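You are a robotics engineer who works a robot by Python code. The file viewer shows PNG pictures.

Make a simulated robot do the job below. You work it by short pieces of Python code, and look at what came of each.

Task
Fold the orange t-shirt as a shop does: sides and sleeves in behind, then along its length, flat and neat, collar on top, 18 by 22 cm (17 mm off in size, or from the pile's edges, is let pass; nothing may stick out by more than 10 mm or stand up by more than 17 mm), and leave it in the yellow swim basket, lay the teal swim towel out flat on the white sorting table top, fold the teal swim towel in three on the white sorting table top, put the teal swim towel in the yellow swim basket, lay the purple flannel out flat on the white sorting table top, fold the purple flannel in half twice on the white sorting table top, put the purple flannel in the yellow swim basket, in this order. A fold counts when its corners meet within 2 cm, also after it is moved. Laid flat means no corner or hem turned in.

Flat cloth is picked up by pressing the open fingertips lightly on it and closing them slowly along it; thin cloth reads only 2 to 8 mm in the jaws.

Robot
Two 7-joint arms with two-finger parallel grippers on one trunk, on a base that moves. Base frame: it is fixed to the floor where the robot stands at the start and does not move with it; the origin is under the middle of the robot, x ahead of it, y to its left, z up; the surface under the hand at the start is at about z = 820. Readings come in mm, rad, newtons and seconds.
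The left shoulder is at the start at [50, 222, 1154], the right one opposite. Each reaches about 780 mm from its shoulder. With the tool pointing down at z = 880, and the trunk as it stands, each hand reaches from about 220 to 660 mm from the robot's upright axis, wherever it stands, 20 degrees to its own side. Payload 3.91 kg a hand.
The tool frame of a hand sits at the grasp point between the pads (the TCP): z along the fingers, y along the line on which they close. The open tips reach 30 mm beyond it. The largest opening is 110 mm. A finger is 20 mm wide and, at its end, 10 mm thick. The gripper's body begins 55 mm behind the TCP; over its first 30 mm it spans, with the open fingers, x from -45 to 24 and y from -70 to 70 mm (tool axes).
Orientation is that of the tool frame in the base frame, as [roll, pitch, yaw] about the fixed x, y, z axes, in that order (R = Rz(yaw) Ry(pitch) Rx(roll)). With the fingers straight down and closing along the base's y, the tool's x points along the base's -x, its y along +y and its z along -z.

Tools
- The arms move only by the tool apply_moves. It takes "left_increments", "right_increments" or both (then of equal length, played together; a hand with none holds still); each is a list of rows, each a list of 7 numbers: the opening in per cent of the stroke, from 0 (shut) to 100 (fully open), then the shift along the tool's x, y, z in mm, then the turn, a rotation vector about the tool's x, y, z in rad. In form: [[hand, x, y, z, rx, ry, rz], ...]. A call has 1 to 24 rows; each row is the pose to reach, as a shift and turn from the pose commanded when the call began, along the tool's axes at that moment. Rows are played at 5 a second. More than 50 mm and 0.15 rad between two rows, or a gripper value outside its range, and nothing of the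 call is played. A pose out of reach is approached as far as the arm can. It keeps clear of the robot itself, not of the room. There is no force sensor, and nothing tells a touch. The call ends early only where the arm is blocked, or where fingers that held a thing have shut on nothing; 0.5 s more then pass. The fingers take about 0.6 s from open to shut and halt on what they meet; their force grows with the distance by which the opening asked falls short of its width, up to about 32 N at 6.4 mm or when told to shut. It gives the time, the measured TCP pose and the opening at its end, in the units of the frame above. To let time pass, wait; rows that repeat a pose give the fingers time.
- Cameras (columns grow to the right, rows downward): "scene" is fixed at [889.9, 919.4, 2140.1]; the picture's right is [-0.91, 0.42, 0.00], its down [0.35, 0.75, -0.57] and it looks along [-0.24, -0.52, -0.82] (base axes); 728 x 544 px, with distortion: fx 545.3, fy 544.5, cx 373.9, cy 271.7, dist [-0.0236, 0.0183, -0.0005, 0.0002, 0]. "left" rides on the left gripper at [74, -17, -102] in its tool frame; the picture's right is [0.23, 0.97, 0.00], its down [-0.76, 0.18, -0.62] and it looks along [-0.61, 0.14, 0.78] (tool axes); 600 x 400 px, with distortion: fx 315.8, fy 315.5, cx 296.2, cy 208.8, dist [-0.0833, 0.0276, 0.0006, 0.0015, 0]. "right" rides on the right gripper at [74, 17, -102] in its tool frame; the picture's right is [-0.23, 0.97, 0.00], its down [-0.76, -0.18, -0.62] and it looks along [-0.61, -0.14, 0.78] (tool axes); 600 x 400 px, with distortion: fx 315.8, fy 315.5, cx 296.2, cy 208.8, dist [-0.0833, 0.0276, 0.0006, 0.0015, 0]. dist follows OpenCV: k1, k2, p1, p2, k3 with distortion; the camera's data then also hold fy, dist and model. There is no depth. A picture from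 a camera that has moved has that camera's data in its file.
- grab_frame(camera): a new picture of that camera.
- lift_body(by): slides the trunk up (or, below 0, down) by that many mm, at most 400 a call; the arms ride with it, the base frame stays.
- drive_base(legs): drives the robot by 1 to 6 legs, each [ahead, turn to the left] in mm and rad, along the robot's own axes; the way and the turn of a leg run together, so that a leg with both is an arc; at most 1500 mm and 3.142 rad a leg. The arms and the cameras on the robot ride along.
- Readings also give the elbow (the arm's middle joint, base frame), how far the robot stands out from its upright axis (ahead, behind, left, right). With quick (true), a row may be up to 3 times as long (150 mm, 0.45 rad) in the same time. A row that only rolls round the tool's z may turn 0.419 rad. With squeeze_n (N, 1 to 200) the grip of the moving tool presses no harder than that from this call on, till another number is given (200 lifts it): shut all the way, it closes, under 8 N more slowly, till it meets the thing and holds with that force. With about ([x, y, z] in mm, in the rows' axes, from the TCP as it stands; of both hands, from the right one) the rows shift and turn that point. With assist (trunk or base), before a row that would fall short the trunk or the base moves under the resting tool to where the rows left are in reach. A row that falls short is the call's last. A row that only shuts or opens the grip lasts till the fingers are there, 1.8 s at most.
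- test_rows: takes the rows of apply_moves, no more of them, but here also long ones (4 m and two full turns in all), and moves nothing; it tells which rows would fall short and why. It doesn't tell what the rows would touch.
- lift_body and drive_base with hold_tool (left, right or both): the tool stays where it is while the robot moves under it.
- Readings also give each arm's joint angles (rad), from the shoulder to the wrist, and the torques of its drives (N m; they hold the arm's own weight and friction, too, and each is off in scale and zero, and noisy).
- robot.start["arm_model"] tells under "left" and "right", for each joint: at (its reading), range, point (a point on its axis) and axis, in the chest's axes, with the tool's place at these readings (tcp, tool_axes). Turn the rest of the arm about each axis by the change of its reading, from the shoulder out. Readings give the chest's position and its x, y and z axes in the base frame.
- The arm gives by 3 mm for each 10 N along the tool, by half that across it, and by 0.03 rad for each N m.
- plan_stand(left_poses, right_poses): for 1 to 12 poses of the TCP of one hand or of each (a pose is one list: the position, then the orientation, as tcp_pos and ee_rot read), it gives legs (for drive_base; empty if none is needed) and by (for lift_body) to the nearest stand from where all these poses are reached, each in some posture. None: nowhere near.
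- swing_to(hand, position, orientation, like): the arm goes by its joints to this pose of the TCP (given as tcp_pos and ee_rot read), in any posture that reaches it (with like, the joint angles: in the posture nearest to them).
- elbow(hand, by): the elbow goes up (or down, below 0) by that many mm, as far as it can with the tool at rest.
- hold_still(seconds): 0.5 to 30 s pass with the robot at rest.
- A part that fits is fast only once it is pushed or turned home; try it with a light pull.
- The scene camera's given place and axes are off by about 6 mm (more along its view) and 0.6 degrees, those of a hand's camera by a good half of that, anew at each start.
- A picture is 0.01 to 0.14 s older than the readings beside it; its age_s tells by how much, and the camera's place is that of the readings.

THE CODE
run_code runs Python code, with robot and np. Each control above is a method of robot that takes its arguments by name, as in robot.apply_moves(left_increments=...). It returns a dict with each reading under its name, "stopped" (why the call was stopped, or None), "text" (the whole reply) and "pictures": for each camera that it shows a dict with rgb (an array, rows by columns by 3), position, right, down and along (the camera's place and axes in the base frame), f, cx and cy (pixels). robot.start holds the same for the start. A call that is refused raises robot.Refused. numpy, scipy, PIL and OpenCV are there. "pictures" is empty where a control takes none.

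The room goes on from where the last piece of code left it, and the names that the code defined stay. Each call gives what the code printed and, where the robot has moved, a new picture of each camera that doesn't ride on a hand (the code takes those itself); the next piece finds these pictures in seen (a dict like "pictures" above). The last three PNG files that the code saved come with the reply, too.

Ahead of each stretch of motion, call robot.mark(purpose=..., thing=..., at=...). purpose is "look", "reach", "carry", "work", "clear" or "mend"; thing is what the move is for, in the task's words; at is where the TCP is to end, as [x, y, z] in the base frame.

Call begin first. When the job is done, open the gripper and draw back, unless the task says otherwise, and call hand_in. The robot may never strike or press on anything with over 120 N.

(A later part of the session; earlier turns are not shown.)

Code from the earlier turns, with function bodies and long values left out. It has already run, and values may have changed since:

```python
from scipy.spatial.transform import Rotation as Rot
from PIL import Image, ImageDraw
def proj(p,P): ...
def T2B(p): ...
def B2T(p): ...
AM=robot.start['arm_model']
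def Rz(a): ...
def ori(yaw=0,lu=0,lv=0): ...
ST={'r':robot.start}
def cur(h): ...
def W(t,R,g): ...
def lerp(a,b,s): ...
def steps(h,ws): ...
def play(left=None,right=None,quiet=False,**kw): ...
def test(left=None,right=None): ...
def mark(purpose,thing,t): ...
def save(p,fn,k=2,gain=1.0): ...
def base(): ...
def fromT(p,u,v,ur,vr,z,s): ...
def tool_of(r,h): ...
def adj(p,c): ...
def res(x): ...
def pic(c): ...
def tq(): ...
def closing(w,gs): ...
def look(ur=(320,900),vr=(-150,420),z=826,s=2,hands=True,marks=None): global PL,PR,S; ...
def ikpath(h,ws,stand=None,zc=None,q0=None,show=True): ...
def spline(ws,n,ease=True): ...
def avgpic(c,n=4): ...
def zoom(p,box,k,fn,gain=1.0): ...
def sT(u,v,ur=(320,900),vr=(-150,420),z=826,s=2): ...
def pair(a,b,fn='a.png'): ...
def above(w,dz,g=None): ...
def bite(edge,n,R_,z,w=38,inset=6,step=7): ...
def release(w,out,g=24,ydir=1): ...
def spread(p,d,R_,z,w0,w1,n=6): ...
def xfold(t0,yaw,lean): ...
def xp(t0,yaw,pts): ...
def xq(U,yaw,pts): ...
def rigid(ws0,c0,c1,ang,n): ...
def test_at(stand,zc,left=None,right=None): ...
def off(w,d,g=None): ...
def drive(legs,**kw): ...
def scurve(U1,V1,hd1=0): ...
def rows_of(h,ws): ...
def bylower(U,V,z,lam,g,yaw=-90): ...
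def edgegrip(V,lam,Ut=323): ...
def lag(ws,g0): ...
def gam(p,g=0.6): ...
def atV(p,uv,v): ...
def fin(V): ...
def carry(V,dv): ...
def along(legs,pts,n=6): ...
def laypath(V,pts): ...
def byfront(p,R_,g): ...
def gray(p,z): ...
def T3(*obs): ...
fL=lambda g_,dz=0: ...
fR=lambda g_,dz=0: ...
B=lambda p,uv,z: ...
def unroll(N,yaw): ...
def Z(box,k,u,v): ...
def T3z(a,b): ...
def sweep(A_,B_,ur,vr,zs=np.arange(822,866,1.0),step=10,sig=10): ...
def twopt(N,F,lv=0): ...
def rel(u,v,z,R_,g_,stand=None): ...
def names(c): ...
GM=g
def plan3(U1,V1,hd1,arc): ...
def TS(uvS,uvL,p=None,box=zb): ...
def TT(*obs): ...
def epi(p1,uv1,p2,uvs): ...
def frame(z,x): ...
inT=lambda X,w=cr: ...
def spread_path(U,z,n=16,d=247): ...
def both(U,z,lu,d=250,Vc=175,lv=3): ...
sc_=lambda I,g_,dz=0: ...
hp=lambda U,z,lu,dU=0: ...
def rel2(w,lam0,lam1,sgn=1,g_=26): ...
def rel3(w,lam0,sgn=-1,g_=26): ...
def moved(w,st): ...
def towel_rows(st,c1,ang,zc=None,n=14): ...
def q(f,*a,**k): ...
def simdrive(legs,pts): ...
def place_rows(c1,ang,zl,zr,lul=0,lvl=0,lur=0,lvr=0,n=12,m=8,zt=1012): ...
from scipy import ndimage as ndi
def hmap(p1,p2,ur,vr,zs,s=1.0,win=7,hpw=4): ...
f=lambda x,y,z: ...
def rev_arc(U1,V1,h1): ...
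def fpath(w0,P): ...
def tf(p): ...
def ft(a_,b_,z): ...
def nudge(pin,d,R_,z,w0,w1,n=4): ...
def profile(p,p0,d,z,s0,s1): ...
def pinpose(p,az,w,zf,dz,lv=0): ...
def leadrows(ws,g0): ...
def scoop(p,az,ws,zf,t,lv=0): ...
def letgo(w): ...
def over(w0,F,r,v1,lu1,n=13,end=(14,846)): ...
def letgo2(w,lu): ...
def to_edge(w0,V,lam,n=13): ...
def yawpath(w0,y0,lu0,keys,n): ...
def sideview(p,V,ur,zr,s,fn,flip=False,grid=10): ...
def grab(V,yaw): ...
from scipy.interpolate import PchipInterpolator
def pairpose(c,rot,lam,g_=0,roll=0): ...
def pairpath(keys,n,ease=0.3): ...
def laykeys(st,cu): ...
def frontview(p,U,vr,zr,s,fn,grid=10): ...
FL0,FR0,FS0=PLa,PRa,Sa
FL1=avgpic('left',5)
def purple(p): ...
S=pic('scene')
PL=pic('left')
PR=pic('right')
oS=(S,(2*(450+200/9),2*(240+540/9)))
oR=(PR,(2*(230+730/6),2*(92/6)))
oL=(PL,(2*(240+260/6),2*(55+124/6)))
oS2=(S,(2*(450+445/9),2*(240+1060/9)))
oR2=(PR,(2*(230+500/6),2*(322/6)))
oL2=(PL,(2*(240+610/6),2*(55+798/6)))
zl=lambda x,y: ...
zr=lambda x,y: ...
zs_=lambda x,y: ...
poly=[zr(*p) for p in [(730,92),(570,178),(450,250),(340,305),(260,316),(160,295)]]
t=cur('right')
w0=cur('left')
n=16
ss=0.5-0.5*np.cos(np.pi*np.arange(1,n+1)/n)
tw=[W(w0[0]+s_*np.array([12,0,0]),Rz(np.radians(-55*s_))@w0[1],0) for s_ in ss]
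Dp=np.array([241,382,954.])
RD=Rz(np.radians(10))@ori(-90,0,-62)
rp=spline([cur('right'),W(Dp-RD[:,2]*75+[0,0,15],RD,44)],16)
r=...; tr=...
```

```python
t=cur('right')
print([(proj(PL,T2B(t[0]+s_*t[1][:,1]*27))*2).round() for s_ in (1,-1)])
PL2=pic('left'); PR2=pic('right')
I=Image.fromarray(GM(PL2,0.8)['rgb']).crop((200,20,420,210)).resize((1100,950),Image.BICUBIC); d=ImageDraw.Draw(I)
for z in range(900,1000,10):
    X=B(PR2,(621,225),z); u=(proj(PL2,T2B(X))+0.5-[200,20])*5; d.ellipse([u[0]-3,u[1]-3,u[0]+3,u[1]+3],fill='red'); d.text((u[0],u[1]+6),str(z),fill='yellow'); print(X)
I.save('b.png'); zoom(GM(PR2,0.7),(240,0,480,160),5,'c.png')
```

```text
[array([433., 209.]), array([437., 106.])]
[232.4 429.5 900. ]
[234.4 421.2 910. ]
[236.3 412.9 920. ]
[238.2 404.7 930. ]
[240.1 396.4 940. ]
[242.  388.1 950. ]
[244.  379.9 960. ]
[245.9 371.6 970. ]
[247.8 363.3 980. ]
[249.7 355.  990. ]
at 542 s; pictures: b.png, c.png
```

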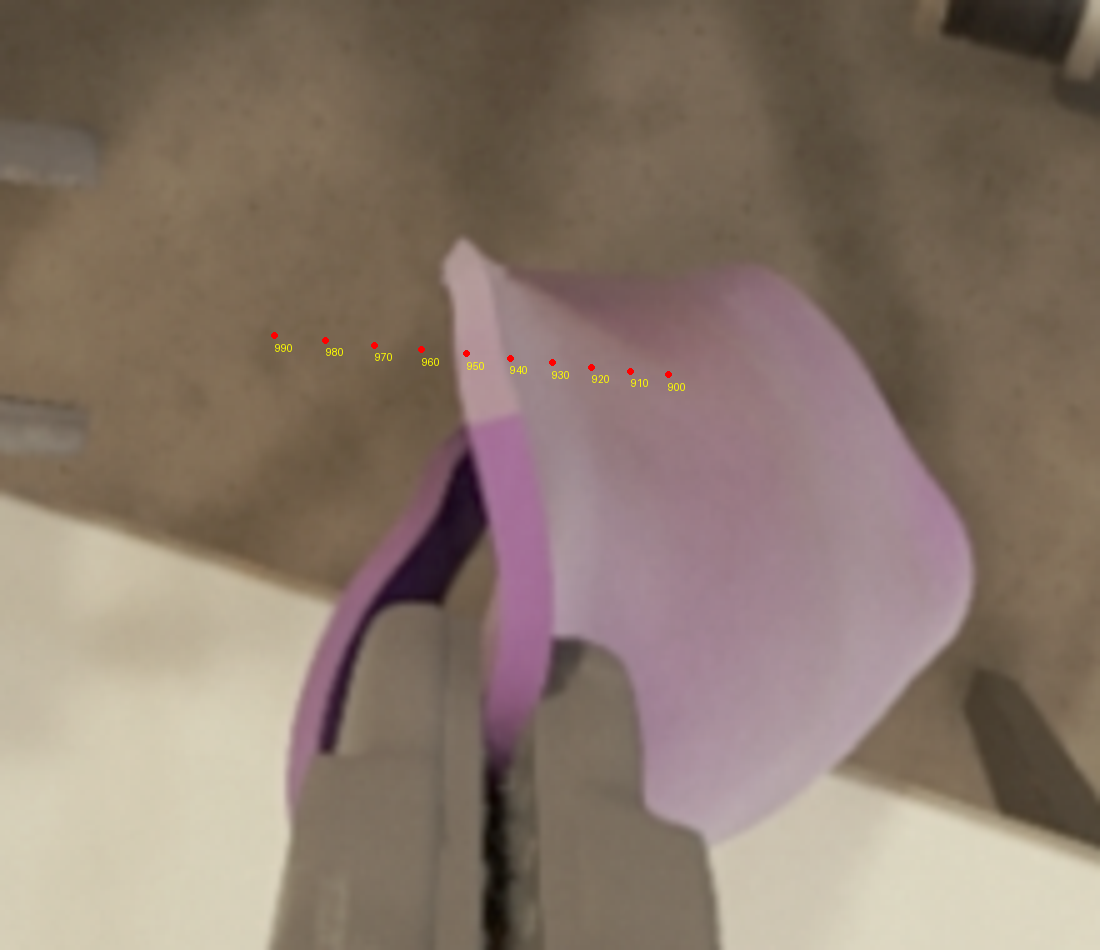

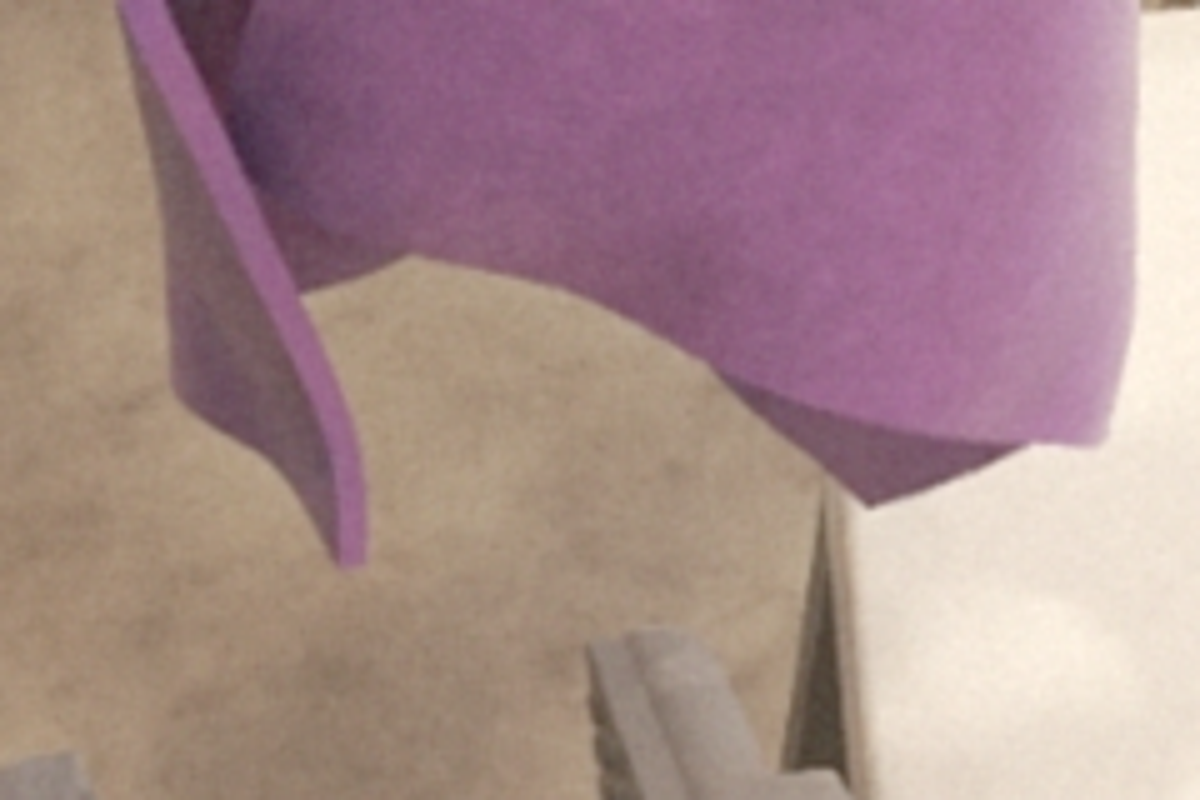

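```python
for p,z in (((621,225),947),((614,170),968),((600,135),985),((650,103),915),((780,160),890)): print(p,B(PR2,p,z))
gD=np.array([235.5,403,961.]); zD=RD[:,2]
ws=[W(gD-zD*78+[0,0,1],RD,44),W(gD-zD*52,RD,44),W(gD-zD*26,RD,44),W(gD-zD*9,RD,38),W(gD-zD*3,RD,22),W(gD,RD,8),W(gD+[0,0,1.5],RD,0),W(gD+[0,0,3],RD,0)]
print(steps('right',ws))
mark('reach','purple flannel',gD)
r=play(None,ws)
look(ur=(320,640),vr=(410,680),z=835,s=3)
zoom(GM(S,0.9),(430,200,560,365),7,'a.png')
```

```text
(621, 225) [241.5 390.6 947. ]
(614, 170) [242.1 397.2 968. ]
(600, 135) [240.5 396.  985. ]
(650, 103) [246.4 488.9 915. ]
(780, 160) [306.6 469.7 890. ]
(np.float64(26.484193800545818), 3.4485939850399723e-16)
left tip [ 274.1  462.7 1189.4] err [ 0.1  0.7 -0.6] rot err 0.008 w 3.0 q [ 2.2   0.62 -1.85  1.53  2.51 -1.63  0.92] elbow [ 144.  738. 1343.]
right tip [235.8 403.4 963.2] err [ 0.3  0.4 -0.8] rot err 0.005 w 2.6 q [ 1.56  0.67 -2.02  1.92 -0.44  0.41 -1.51] elbow [ 178.  -34. 1188.]
t 543.5 chest [-116.  359. 1200.] stopped None
at 544 s; pictures: scene, b.png, c.png, a.png
```

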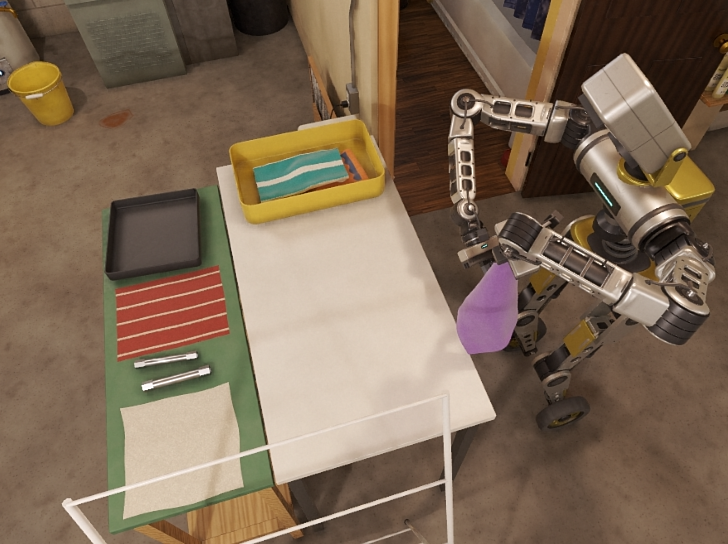

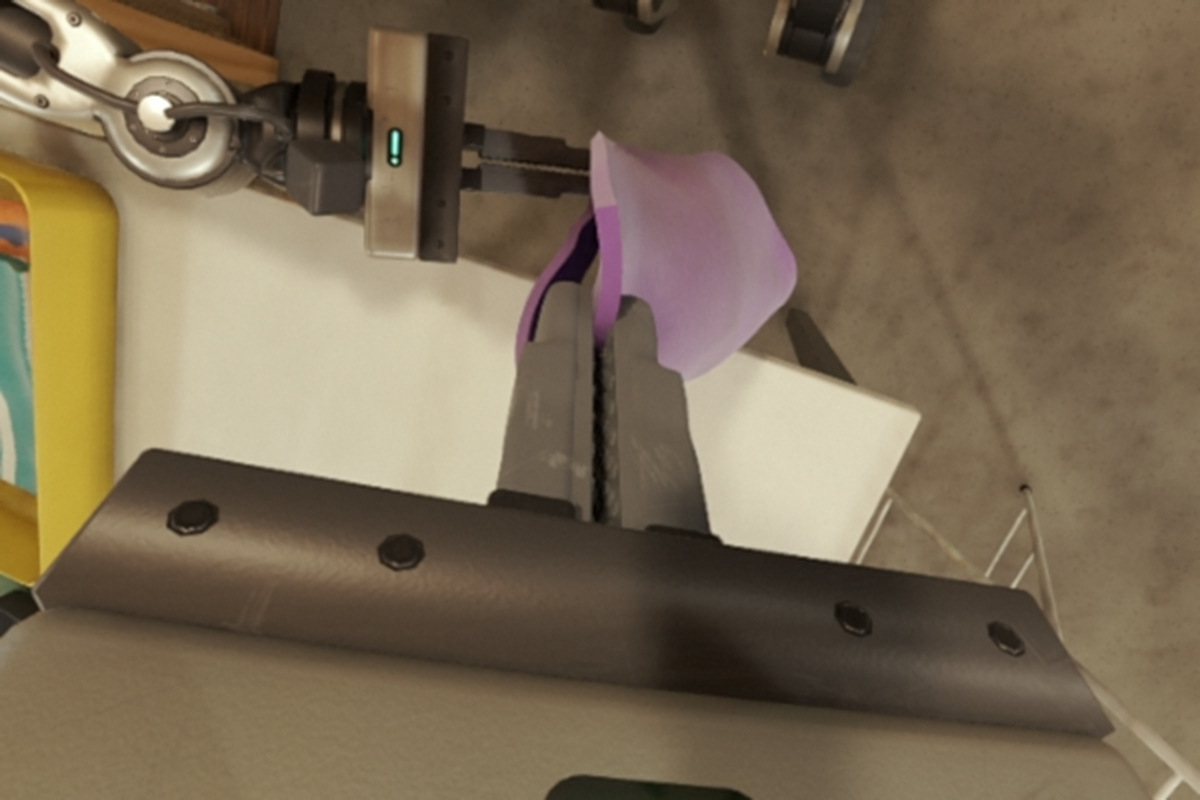

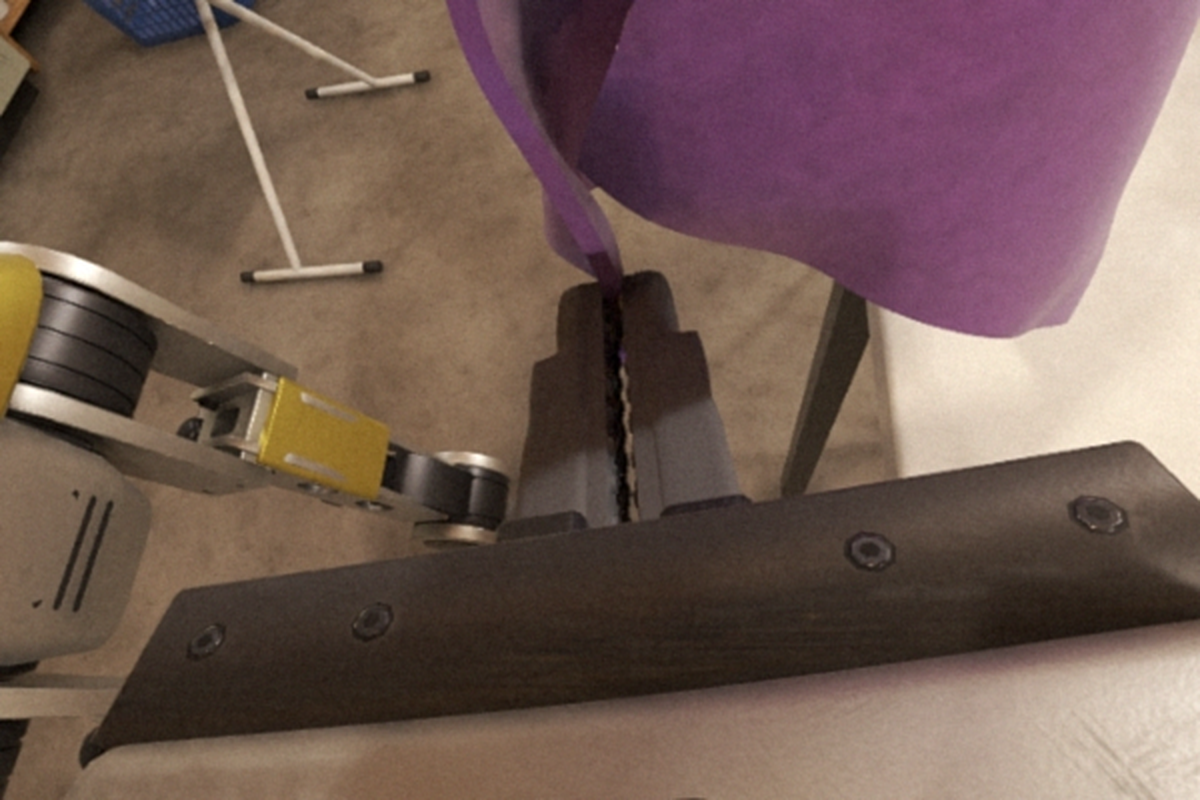

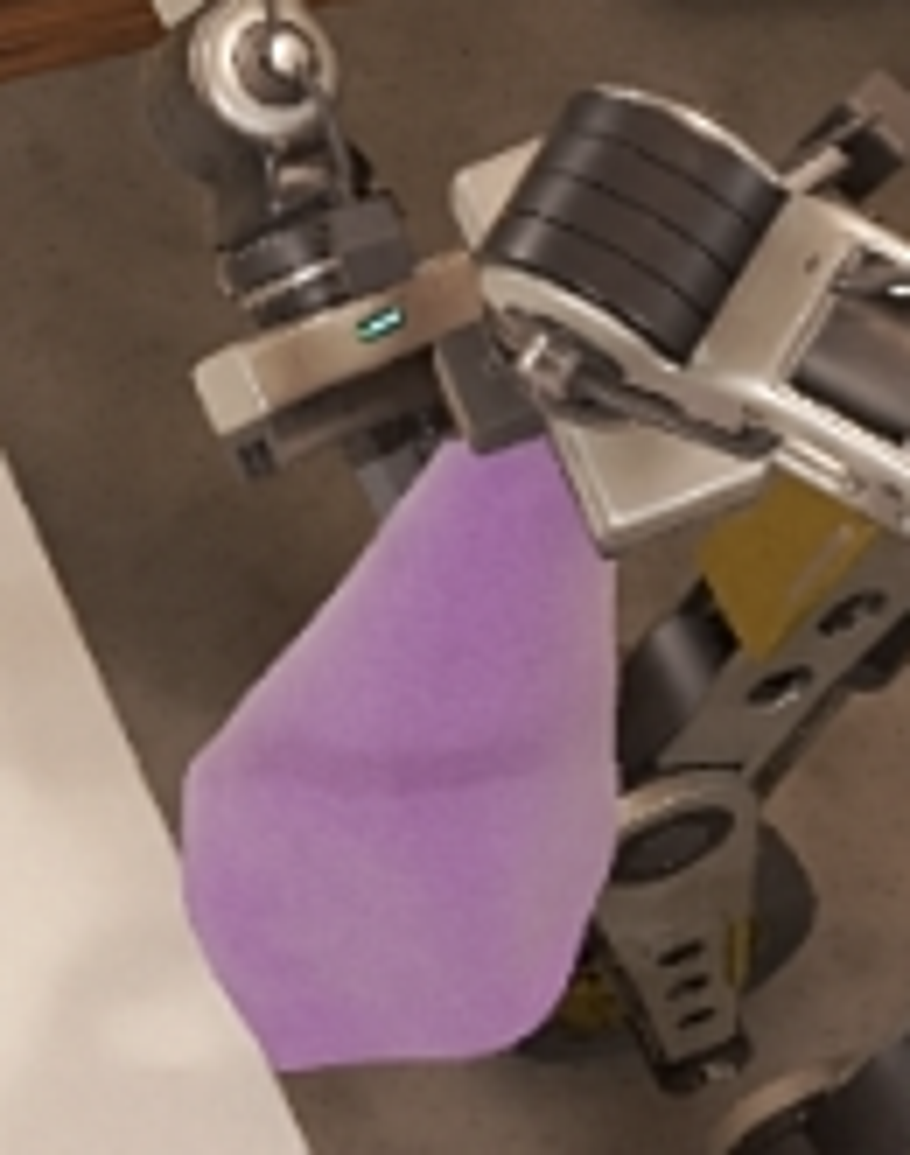

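```python
PRa=avgpic('right',6)
zoom(GM(PRa,0.5),(260,90,360,220),8,'c.png')
t=cur('right'); R_=t[1]
for nm,p in (('hem entry',(606,283)),('corner',(623,357)),('hem1',(598,255)),('hem2',(560,180)),('hem3',(500,95))):
    X0=B(PRa,p,900); X1=B(PRa,p,1000); y0=(X0-t[0])@R_[:,1]; y1=(X1-t[0])@R_[:,1]; 
    cam=B2T(np.array(PRa['position'])); d=(X0-cam)/np.linalg.norm(X0-cam)
    print(nm,[((cam+d*s_-t[0])@R_).round() for s_ in (130,140,150,160,170)])
```

```text
hem entry [array([ 16.,   1., -14.]), array([11., -0., -5.]), array([ 7., -1.,  4.]), array([ 2., -1., 13.]), array([-2., -2., 22.])]
corner [array([  2.,   1., -22.]), array([ -3.,   1., -13.]), array([-9., -0., -5.]), array([-14.,  -1.,   3.]), array([-20.,  -2.,  12.])]
hem1 [array([ 21.,   0., -11.]), array([17., -1., -2.]), array([13., -1.,  7.]), array([ 9., -2., 16.]), array([ 5., -3., 25.])]
hem2 [array([36., -4., -6.]), array([33., -5.,  3.]), array([30., -6., 13.]), array([27., -7., 22.]), array([24., -8., 32.])]
hem3 [array([ 53., -11.,  -3.]), array([ 51., -13.,   6.]), array([ 49., -14.,  16.]), array([ 48., -16.,  26.]), array([ 46., -18.,  36.])]
at 544 s; pictures: c.png
```

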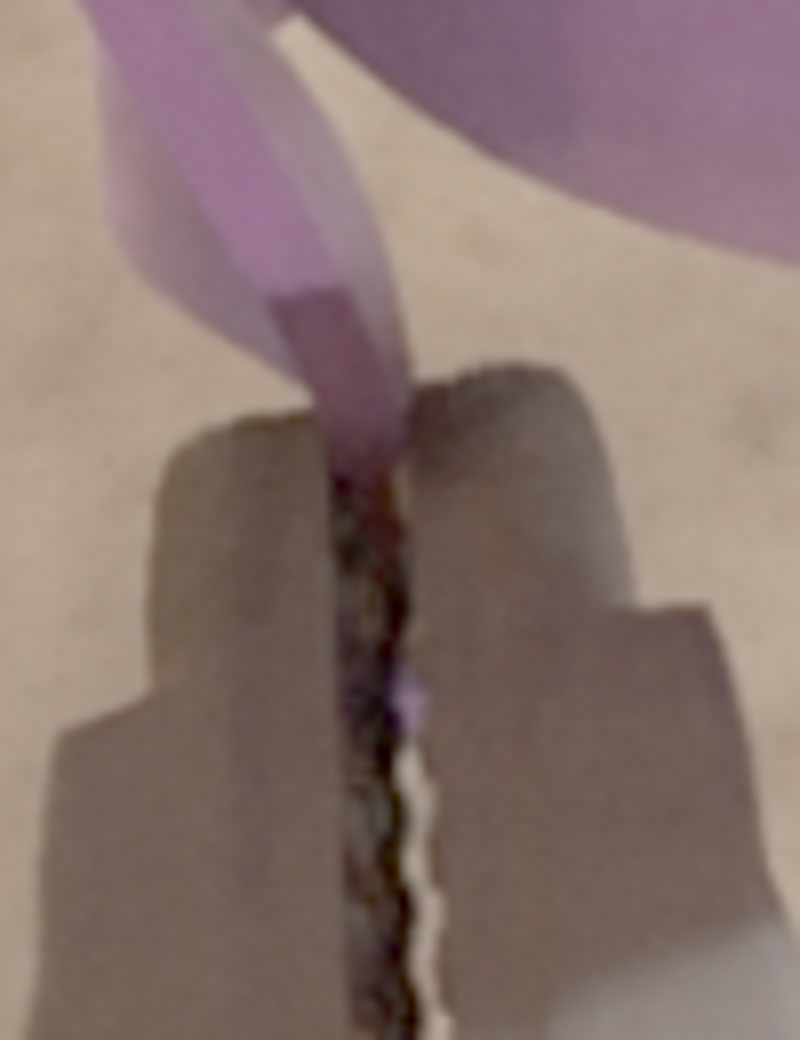

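```python
t0=cur('right')[0]; xD=RD[:,0]
g2=t0+zD*18+xD*5
ws=[W(t0+zD*1.5,RD,18),W(t0+zD*7+xD*2,RD,18),W(t0+zD*15+xD*4,RD,18),W(g2-zD*0.5,RD,8),W(g2+xD*1.0,RD,0),W(g2+xD*2.5,RD,0)]
mark('mend','purple flannel',g2)
r=play(None,ws)
PR=pic('right'); PL=pic('left'); save(GM(PR,0.6),'c.png'); save(PL,'b.png')
```

```text
left tip [ 274.   462.4 1189.6] err [ 0.   0.4 -0.4] rot err 0.007 w 3.0 q [ 2.2   0.62 -1.85  1.53  2.52 -1.63  0.92] elbow [ 144.  738. 1344.]
right tip [232.2 422.4 961.8] err [ 0.1  0.2 -0.4] rot err 0.005 w 3.0 q [ 1.55  0.61 -2.02  1.91 -0.45  0.37 -1.48] elbow [ 188.  -18. 1187.]
t 546.1 chest [-116.  359. 1200.] stopped None
at 546 s; pictures: scene, c.png, b.png
```

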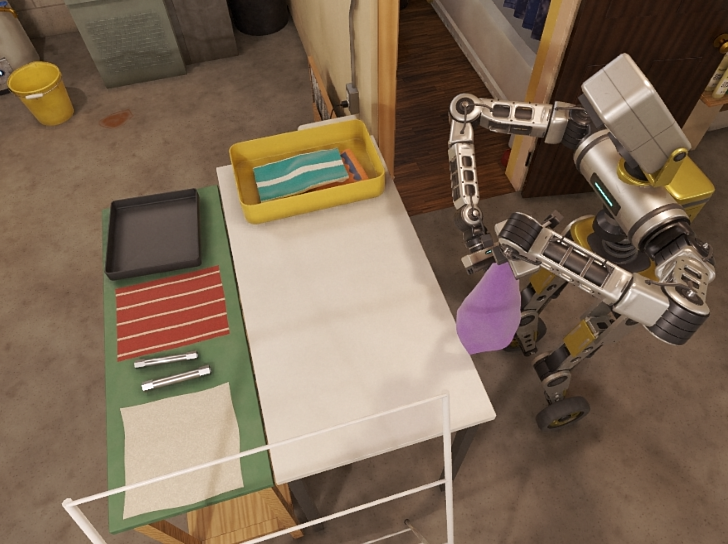

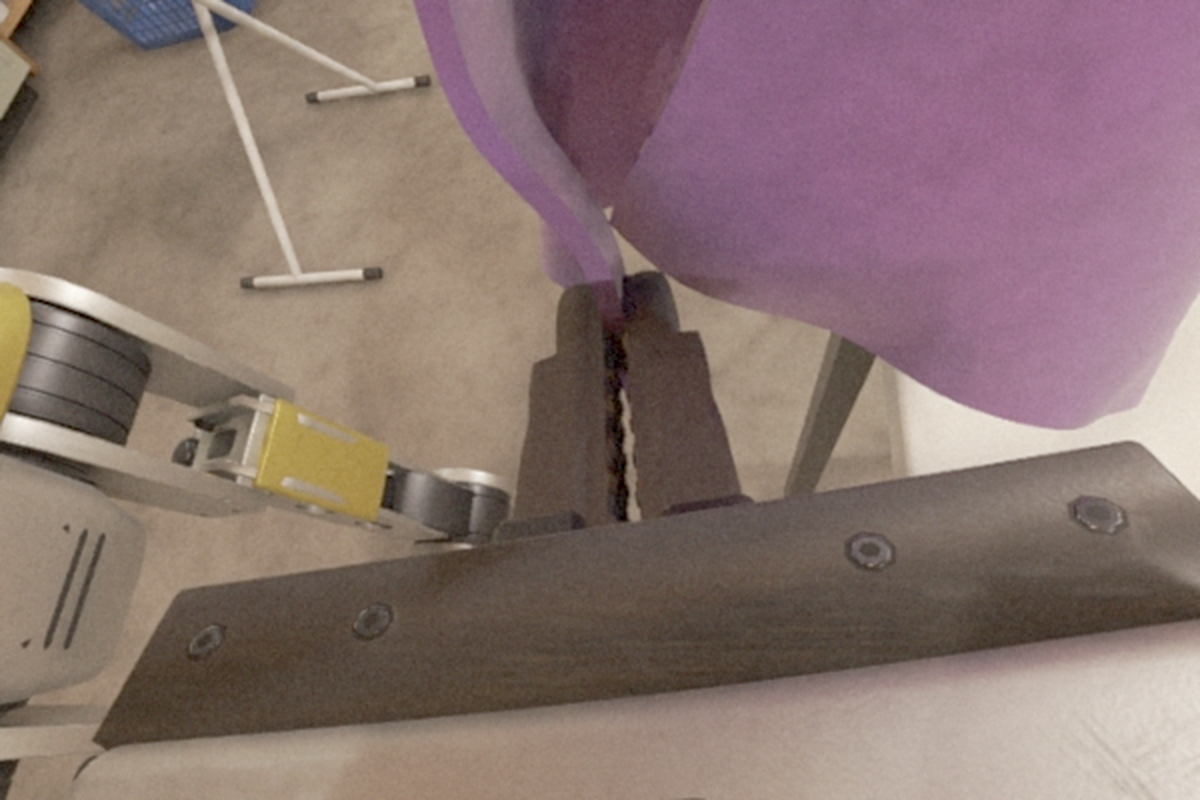

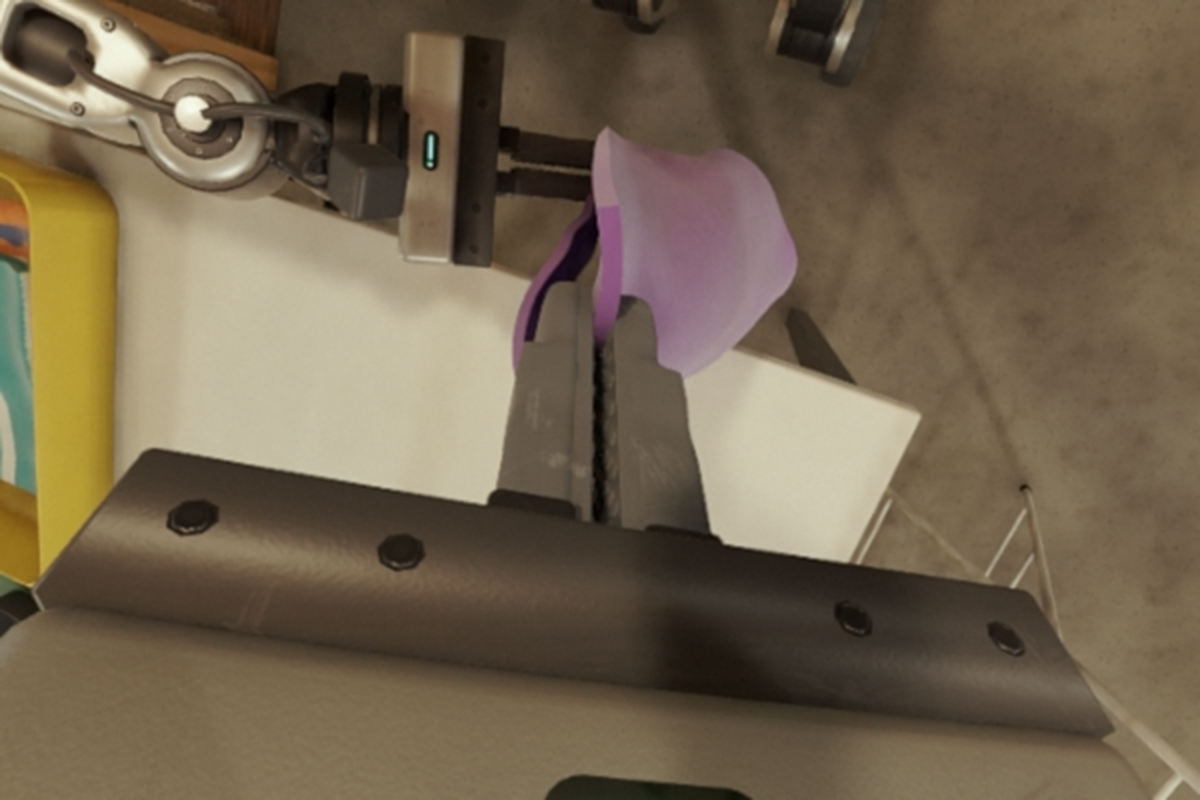

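```python
a=cur('left'); b=cur('right'); d0=b[0]-a[0]; print(np.linalg.norm(d0))
n=22; ss=np.arange(1,n+1)/n; ss=0.5*ss+0.5*(0.5-0.5*np.cos(np.pi*ss))
d1=np.array([0,-231,16.]); u0=d0/np.linalg.norm(d0); u1=d1/np.linalg.norm(d1); ax=np.cross(u0,u1); an=np.arccos(u0@u1); ax/=np.linalg.norm(ax)
lp=PchipInterpolator([0,0.4,1],[a[0],[255,470,1165],[262,476,1035]])
RL1=ori(90,0,55); RR1=ori(-90,0,-5)
Ll=[];Rr=[]
for s_ in ss:
    pl=lp(s_); d=Rot.from_rotvec(ax*an*s_).apply(u0)*(np.linalg.norm(d0)*(1-s_)+np.linalg.norm(d1)*s_-6*np.sin(np.pi*s_))
    Ll.append(W(pl,lerp(a,W(pl,RL1,0),s_)[1],0)); Rr.append(W(pl+d,lerp(b,W(pl,RR1,0),s_)[1],0))
print(steps('left',Ll),steps('right',Rr))
r=test(Ll,Rr)
_=ikpath('left',Ll[3::6]); _=ikpath('right',Rr[3::6])
```

```text
235.05202130769067
(np.float64(12.954060099380483), 0.09050893043088522) (np.float64(14.599540840505304), 0.058817060874851876)
every row is in reach
   left [ 265.  465. 1186.] [ 2.2   0.69 -1.88  1.59  2.57 -1.57  1.07] 0.0 [ 134.  756. 1337.]
   left [ 255.  471. 1161.] [ 2.19  0.87 -1.98  1.76  2.65 -1.35  1.39] 0.0 [ 106.  797. 1313.]
   left [ 257.  474. 1098.] [ 2.14  1.06 -2.14  1.95  2.64 -1.    1.67] 0.0 [  75.  833. 1276.]
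   left [ 262.  476. 1035.] [ 2.04  1.15 -2.26  2.05  2.62 -0.71  1.8 ] 0.0 [  63.  846. 1250.]
   right [225. 383. 973.] [ 1.79  0.66 -2.19  2.03 -0.48  0.35 -1.35] 0.0 [ 175.  -34. 1241.]
   right [ 225.  304. 1008.] [ 2.29  0.65 -2.49  2.16 -0.54  0.49 -1.09] 0.0 [ 127.  -35. 1348.]
   right [ 244.  254. 1041.] [ 2.54  0.51 -2.57  2.11 -0.62  0.73 -0.86] 0.0 [9.60e+01 1.00e+00 1.41e+03]
   right [ 262.  245. 1051.] [ 2.59  0.31 -2.57  2.01 -0.62  0.85 -0.76] 0.0 [  98.   55. 1435.]
at 547 s; pictures: scene
```

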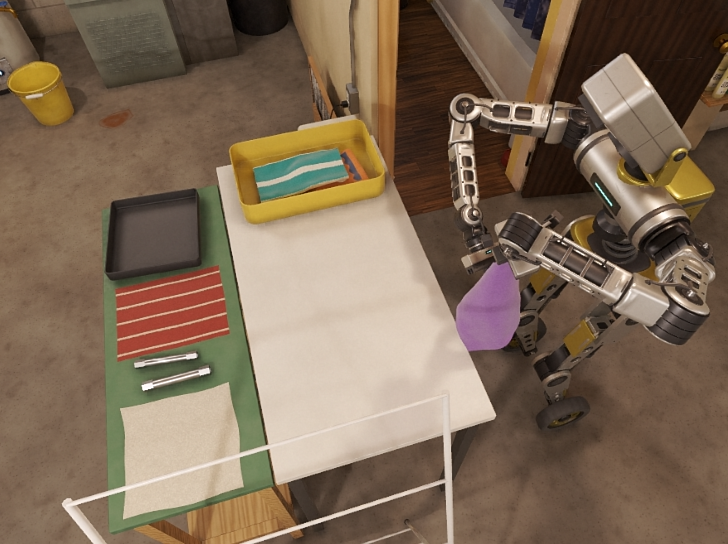

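```python
mark('work','purple flannel',(Ll[-1][0]+Rr[-1][0])/2)
r=play(Ll,Rr)
look(ur=(320,640),vr=(410,680),z=835,s=3)
zoom(GM(S,0.9),(420,190,570,365),7,'a.png')
```

```text
left tip [ 262.4  476.2 1034.4] err [ 0.4  0.2 -0.6] rot err 0.003 w 3.0 q [ 1.86  1.19 -2.05  2.05  2.49 -0.76  1.9 ] elbow [  59.  850. 1228.]
right tip [ 262.1  245.4 1050.9] err [ 0.1  0.4 -0.1] rot err 0.005 w 3.0 q [ 2.33  0.56 -2.22  2.01 -1.01  1.1  -0.46] elbow [ 129.  -10. 1371.]
t 552.1 chest [-116.  359. 1201.] stopped None
at 553 s; pictures: scene, b.png, c.png, a.png
```

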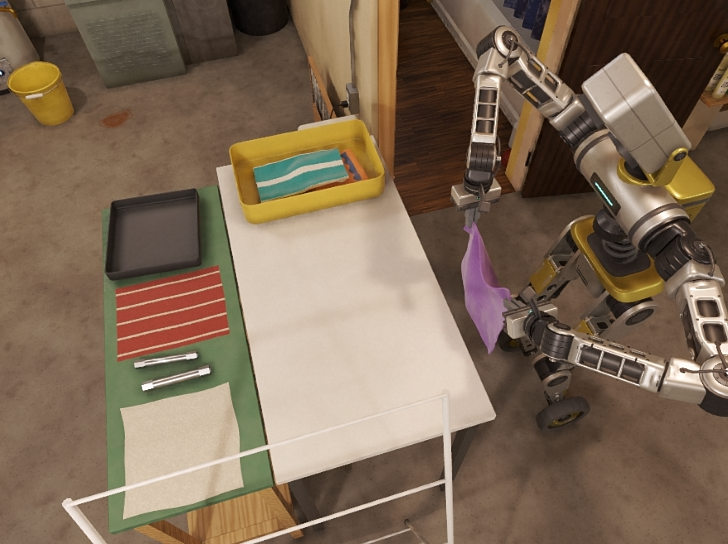

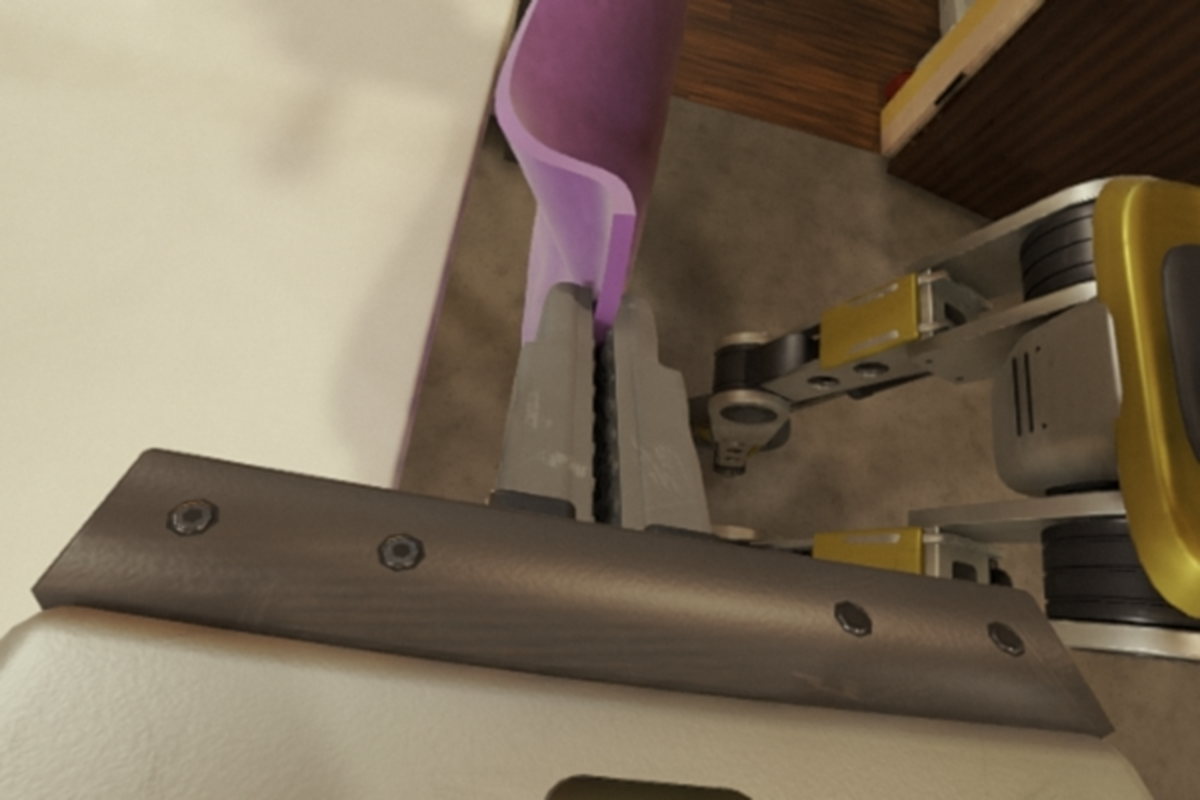

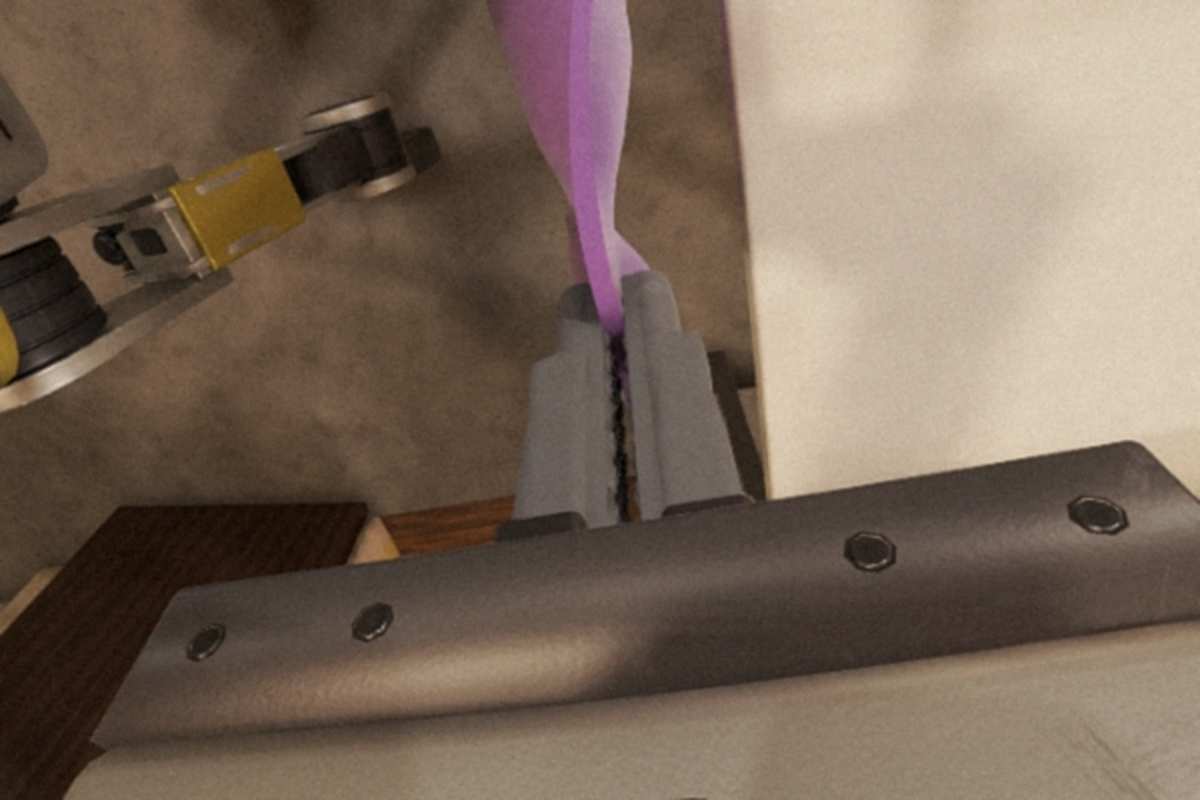

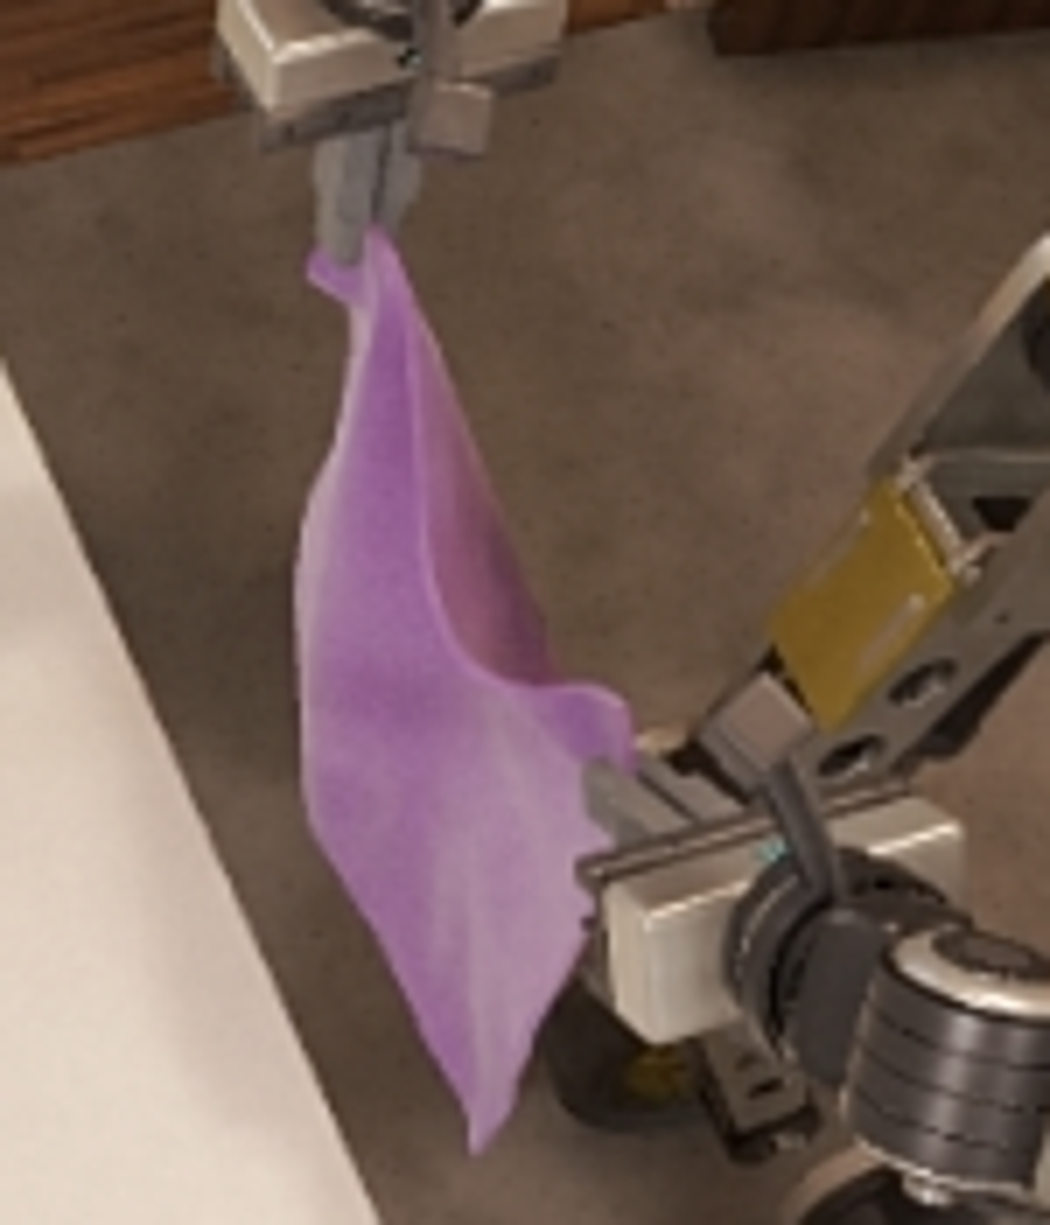

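```python
S=pic('scene')
frontview(GM(S,0.9),262,(180,560),(740,1100),2.5,'a.png',grid=20)
PL=pic('left'); PR=pic('right'); save(GM(PL,0.8),'b.png')
```

```text
at 554 s; pictures: a.png, b.png
```

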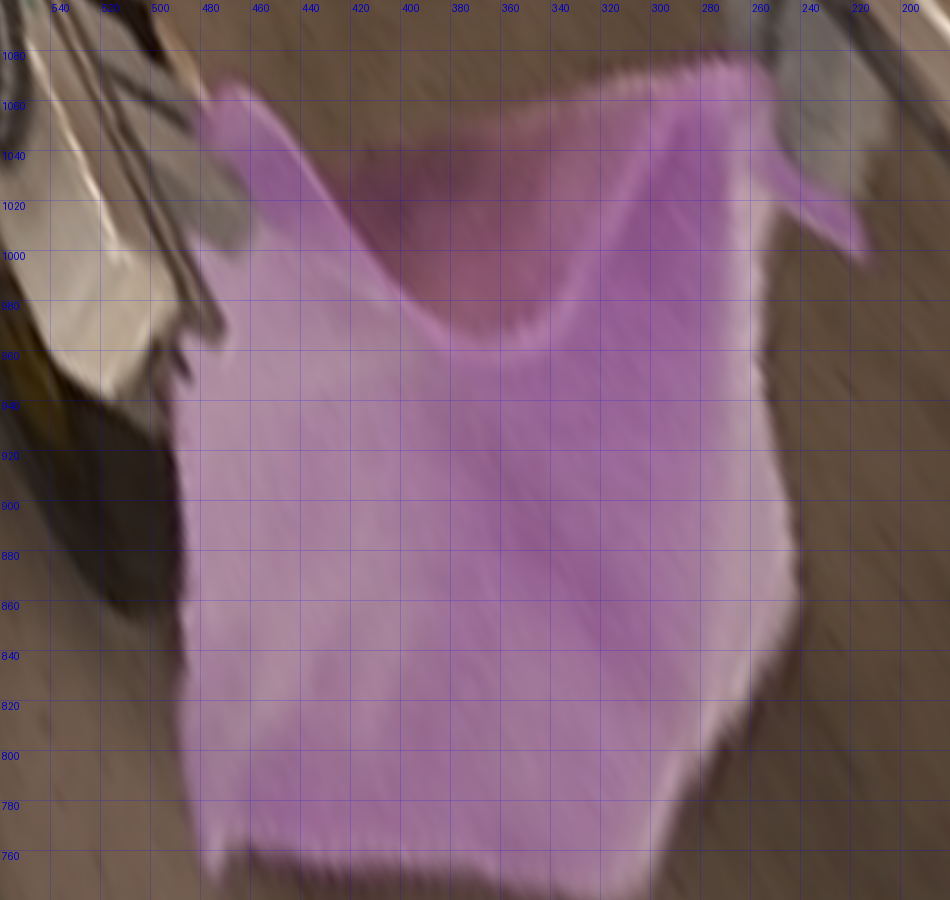

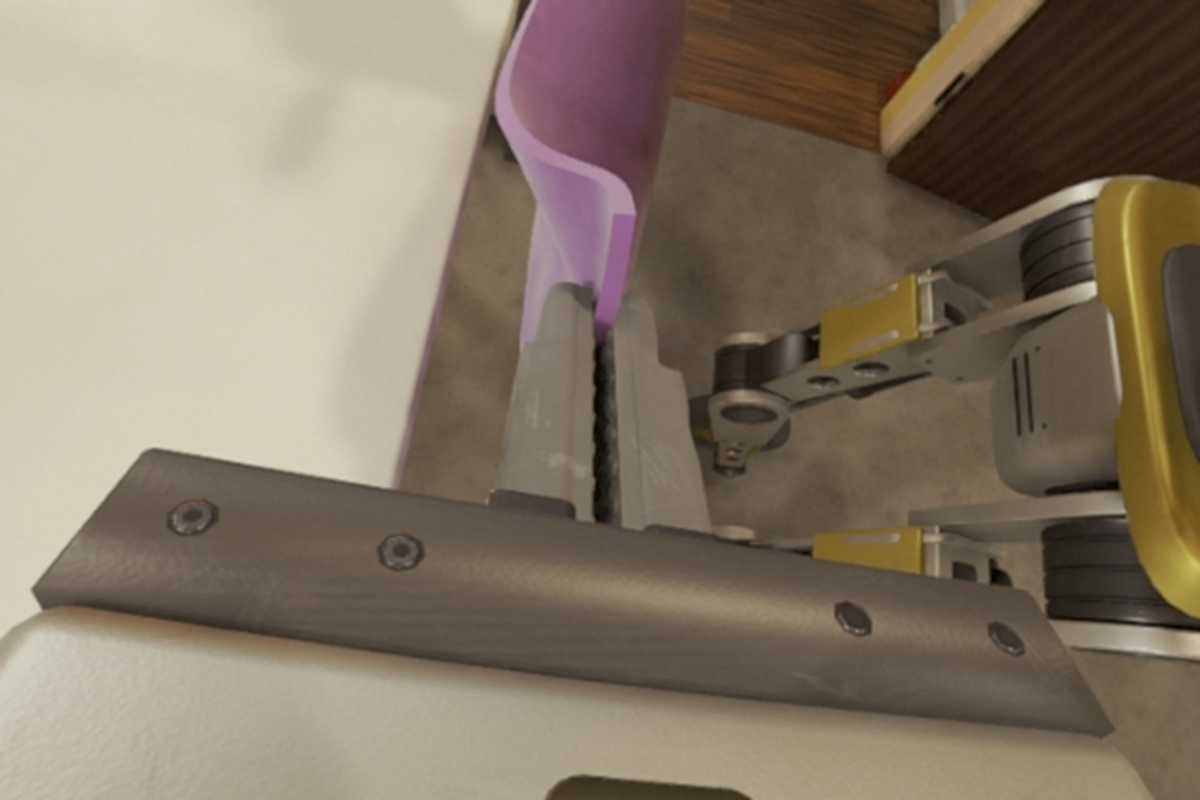

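```python
def plane(p,u1,u2):
    c=B2T(np.array(p['position'])); a=B(p,u1,500)-c; b=B(p,u2,500)-c; n=np.cross(a,b); n/=np.linalg.norm(n); return n,n@c
n1,d1=plane(FS0,(890,785),(905,1080)); n2,d2=plane(FL0,(1010,48),(1195,380))
for z in (400,700,850,950,1050,1150,1250,1400):
    X=np.linalg.solve(np.array([n1,n2,[0,0,1]]),[d1,d2,z]); print(X.round(),(proj(FS0,T2B(X))*2).round(),(proj(FL1,T2B(X))*2).round())
print(AM['left'] if isinstance(AM,dict) else '')
```

```text
[ 543. 1046.  400.] [ 913. 1245.] [-20000. -20000.]
[546. 939. 700.] [ 907. 1135.] [1177.  240.]
[547. 886. 850.] [ 904. 1067.] [1071.  457.]
[548. 851. 950.] [ 901. 1015.] [993. 610.]
[ 549.  815. 1050.] [898. 956.] [909. 765.]
[ 550.  780. 1150.] [895. 890.] [823. 920.]
[ 551.  744. 1250.] [891. 814.] [ 736. 1075.]
[ 552.  691. 1400.] [884. 679.] [-20000. -20000.]
{'at': [-0.26529, 2.36021, 0.73461, 1.97083, 2.39232, -1.54427, 0.79552], 'range': [[-1.15192, 2.96706], [-0.40143, 2.56563], [-2.56563, 2.56563], [0.03491, 2.51327], [-2.86234, 2.86234], [-2.00713, 2.00713], [-3.00197, 3.00197]], 'point': [[50.0, 157.8, 0.0], [50.0, 222.2, 0.0], [66.6, 285.1, 61.2], [122.2, 422.3, 209.1], [196.8, 365.9, 221.3], [334.1, 226.4, 216.2], [334.1, 226.4, 161.2]], 'axis': [[0.0, -1.0, 0.0], [0.965, 0.0, -0.2622], [-0.1861, -0.7043, -0.6851], [0.5099, 0.5268, -0.6801], [-0.7011, 0.7126, 0.0263], [-0.7128, -0.7013, -0.0011], [-0.0009, -0.0006, 1.0]], 'slides': [False, False, False, False, False, False, False], 'tcp': [334.2, 226.5, 26.2], 'tool_axes': [[-1.0, -0.002, -0.0009], [-0.002, 1.0, 0.0006], [0.0009, 0.0006, -1.0]]}
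at 554 s; pictures: none, as the robot has not moved
```

```python
Ry=lambda a: Rot.from_rotvec([0,np.radians(a),0]).as_matrix()
a=cur('left'); b=cur('right')
A1L=spline([a,W([312,390,1030],ori(90,0,58),0)],8); A1R=spline([b,W([316,151,1047],ori(-90,0,6),0)],8)
print(steps('left',A1L),steps('right',A1R)); r=test(A1L,A1R)
st3=(54,360,0)
sh=np.array([170,0,-90.])
l0=W(A1L[-1][0]+sh,A1L[-1][1],0); r0=W(A1R[-1][0]+sh,A1R[-1][1],0)
DL=spline([l0,W([540,390,885],Ry(12)@ori(90,0,56),0),W([600,390,850],Ry(25)@ori(90,0,55),0)],8)
DR=spline([r0,W([555,151,890],ori(-90,12,6),0),W([620,151,846],ori(-90,25,6),0)],8)
EL=[W(DL[-1][0]+[25,15,8],Ry(18)@ori(90,0,52),20)]; ER=[W(DR[-1][0]+[28,0,12],ori(-90,12,3),20)]
r=test_at(st3,1111,[l0]+DL+EL,[r0]+DR+ER)
_=ikpath('left',[l0]+DL[3::4]+EL,st3,1111); _=ikpath('right',[r0]+DR[3::4]+ER,st3,1111)
```

```text
(np.float64(15.320662335717143), 0.00810812455637094) (np.float64(16.03300962730122), 0.029729790040026703)
every row is in reach
right hand would fall short: row 8, 9, 10 (row 8: the arm is stretched; short by 4.0 mm and 0.017 rad; no clear posture reaches the last pose from here; it does with the base 100.0 mm ahead and 0.0 to the left; it does with the tool turned by [-0.035, -0.262, 0.017] rad about the base axes; with assist the robot looks for a place from which the rows are in reach)
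   left [482. 390. 940.] [ 1.72  0.86 -1.95  1.86  2.58 -0.6   1.91] 0.0 [ 311.  795. 1135.]
   left [538. 390. 886.] [ 1.56  0.65 -1.9   1.42  2.7  -0.87  1.85] 0.0 [ 353.  746. 1101.]
   left [600. 390. 850.] [ 1.4   0.28 -1.86  0.64  2.81 -1.35  1.83] 0.0 [ 390.  646. 1055.]
   left [625. 405. 858.] [ 1.43  0.24 -1.87  0.52  2.77 -1.38  1.75] 0.0 [ 394.  633. 1063.]
   right [486. 151. 957.] [ 2.32  0.61 -2.35  1.83 -1.1   1.27 -0.68] 0.0 [ 297.  -22. 1273.]
   right [551. 151. 893.] [ 1.98  0.42 -2.31  1.29 -0.99  1.4  -0.96] 0.0 [ 365.   31. 1208.]
   right [620. 151. 846.] [ 1.51 -0.01 -2.33  0.14 -0.88  1.8  -1.47] 14.5 [ 400.  155. 1080.]
   right [648. 151. 858.] [ 1.55  0.01 -2.31  0.14 -0.87  1.66 -1.48] 2.4 [ 401.  150. 1092.]
at 554 s; pictures: scene
```

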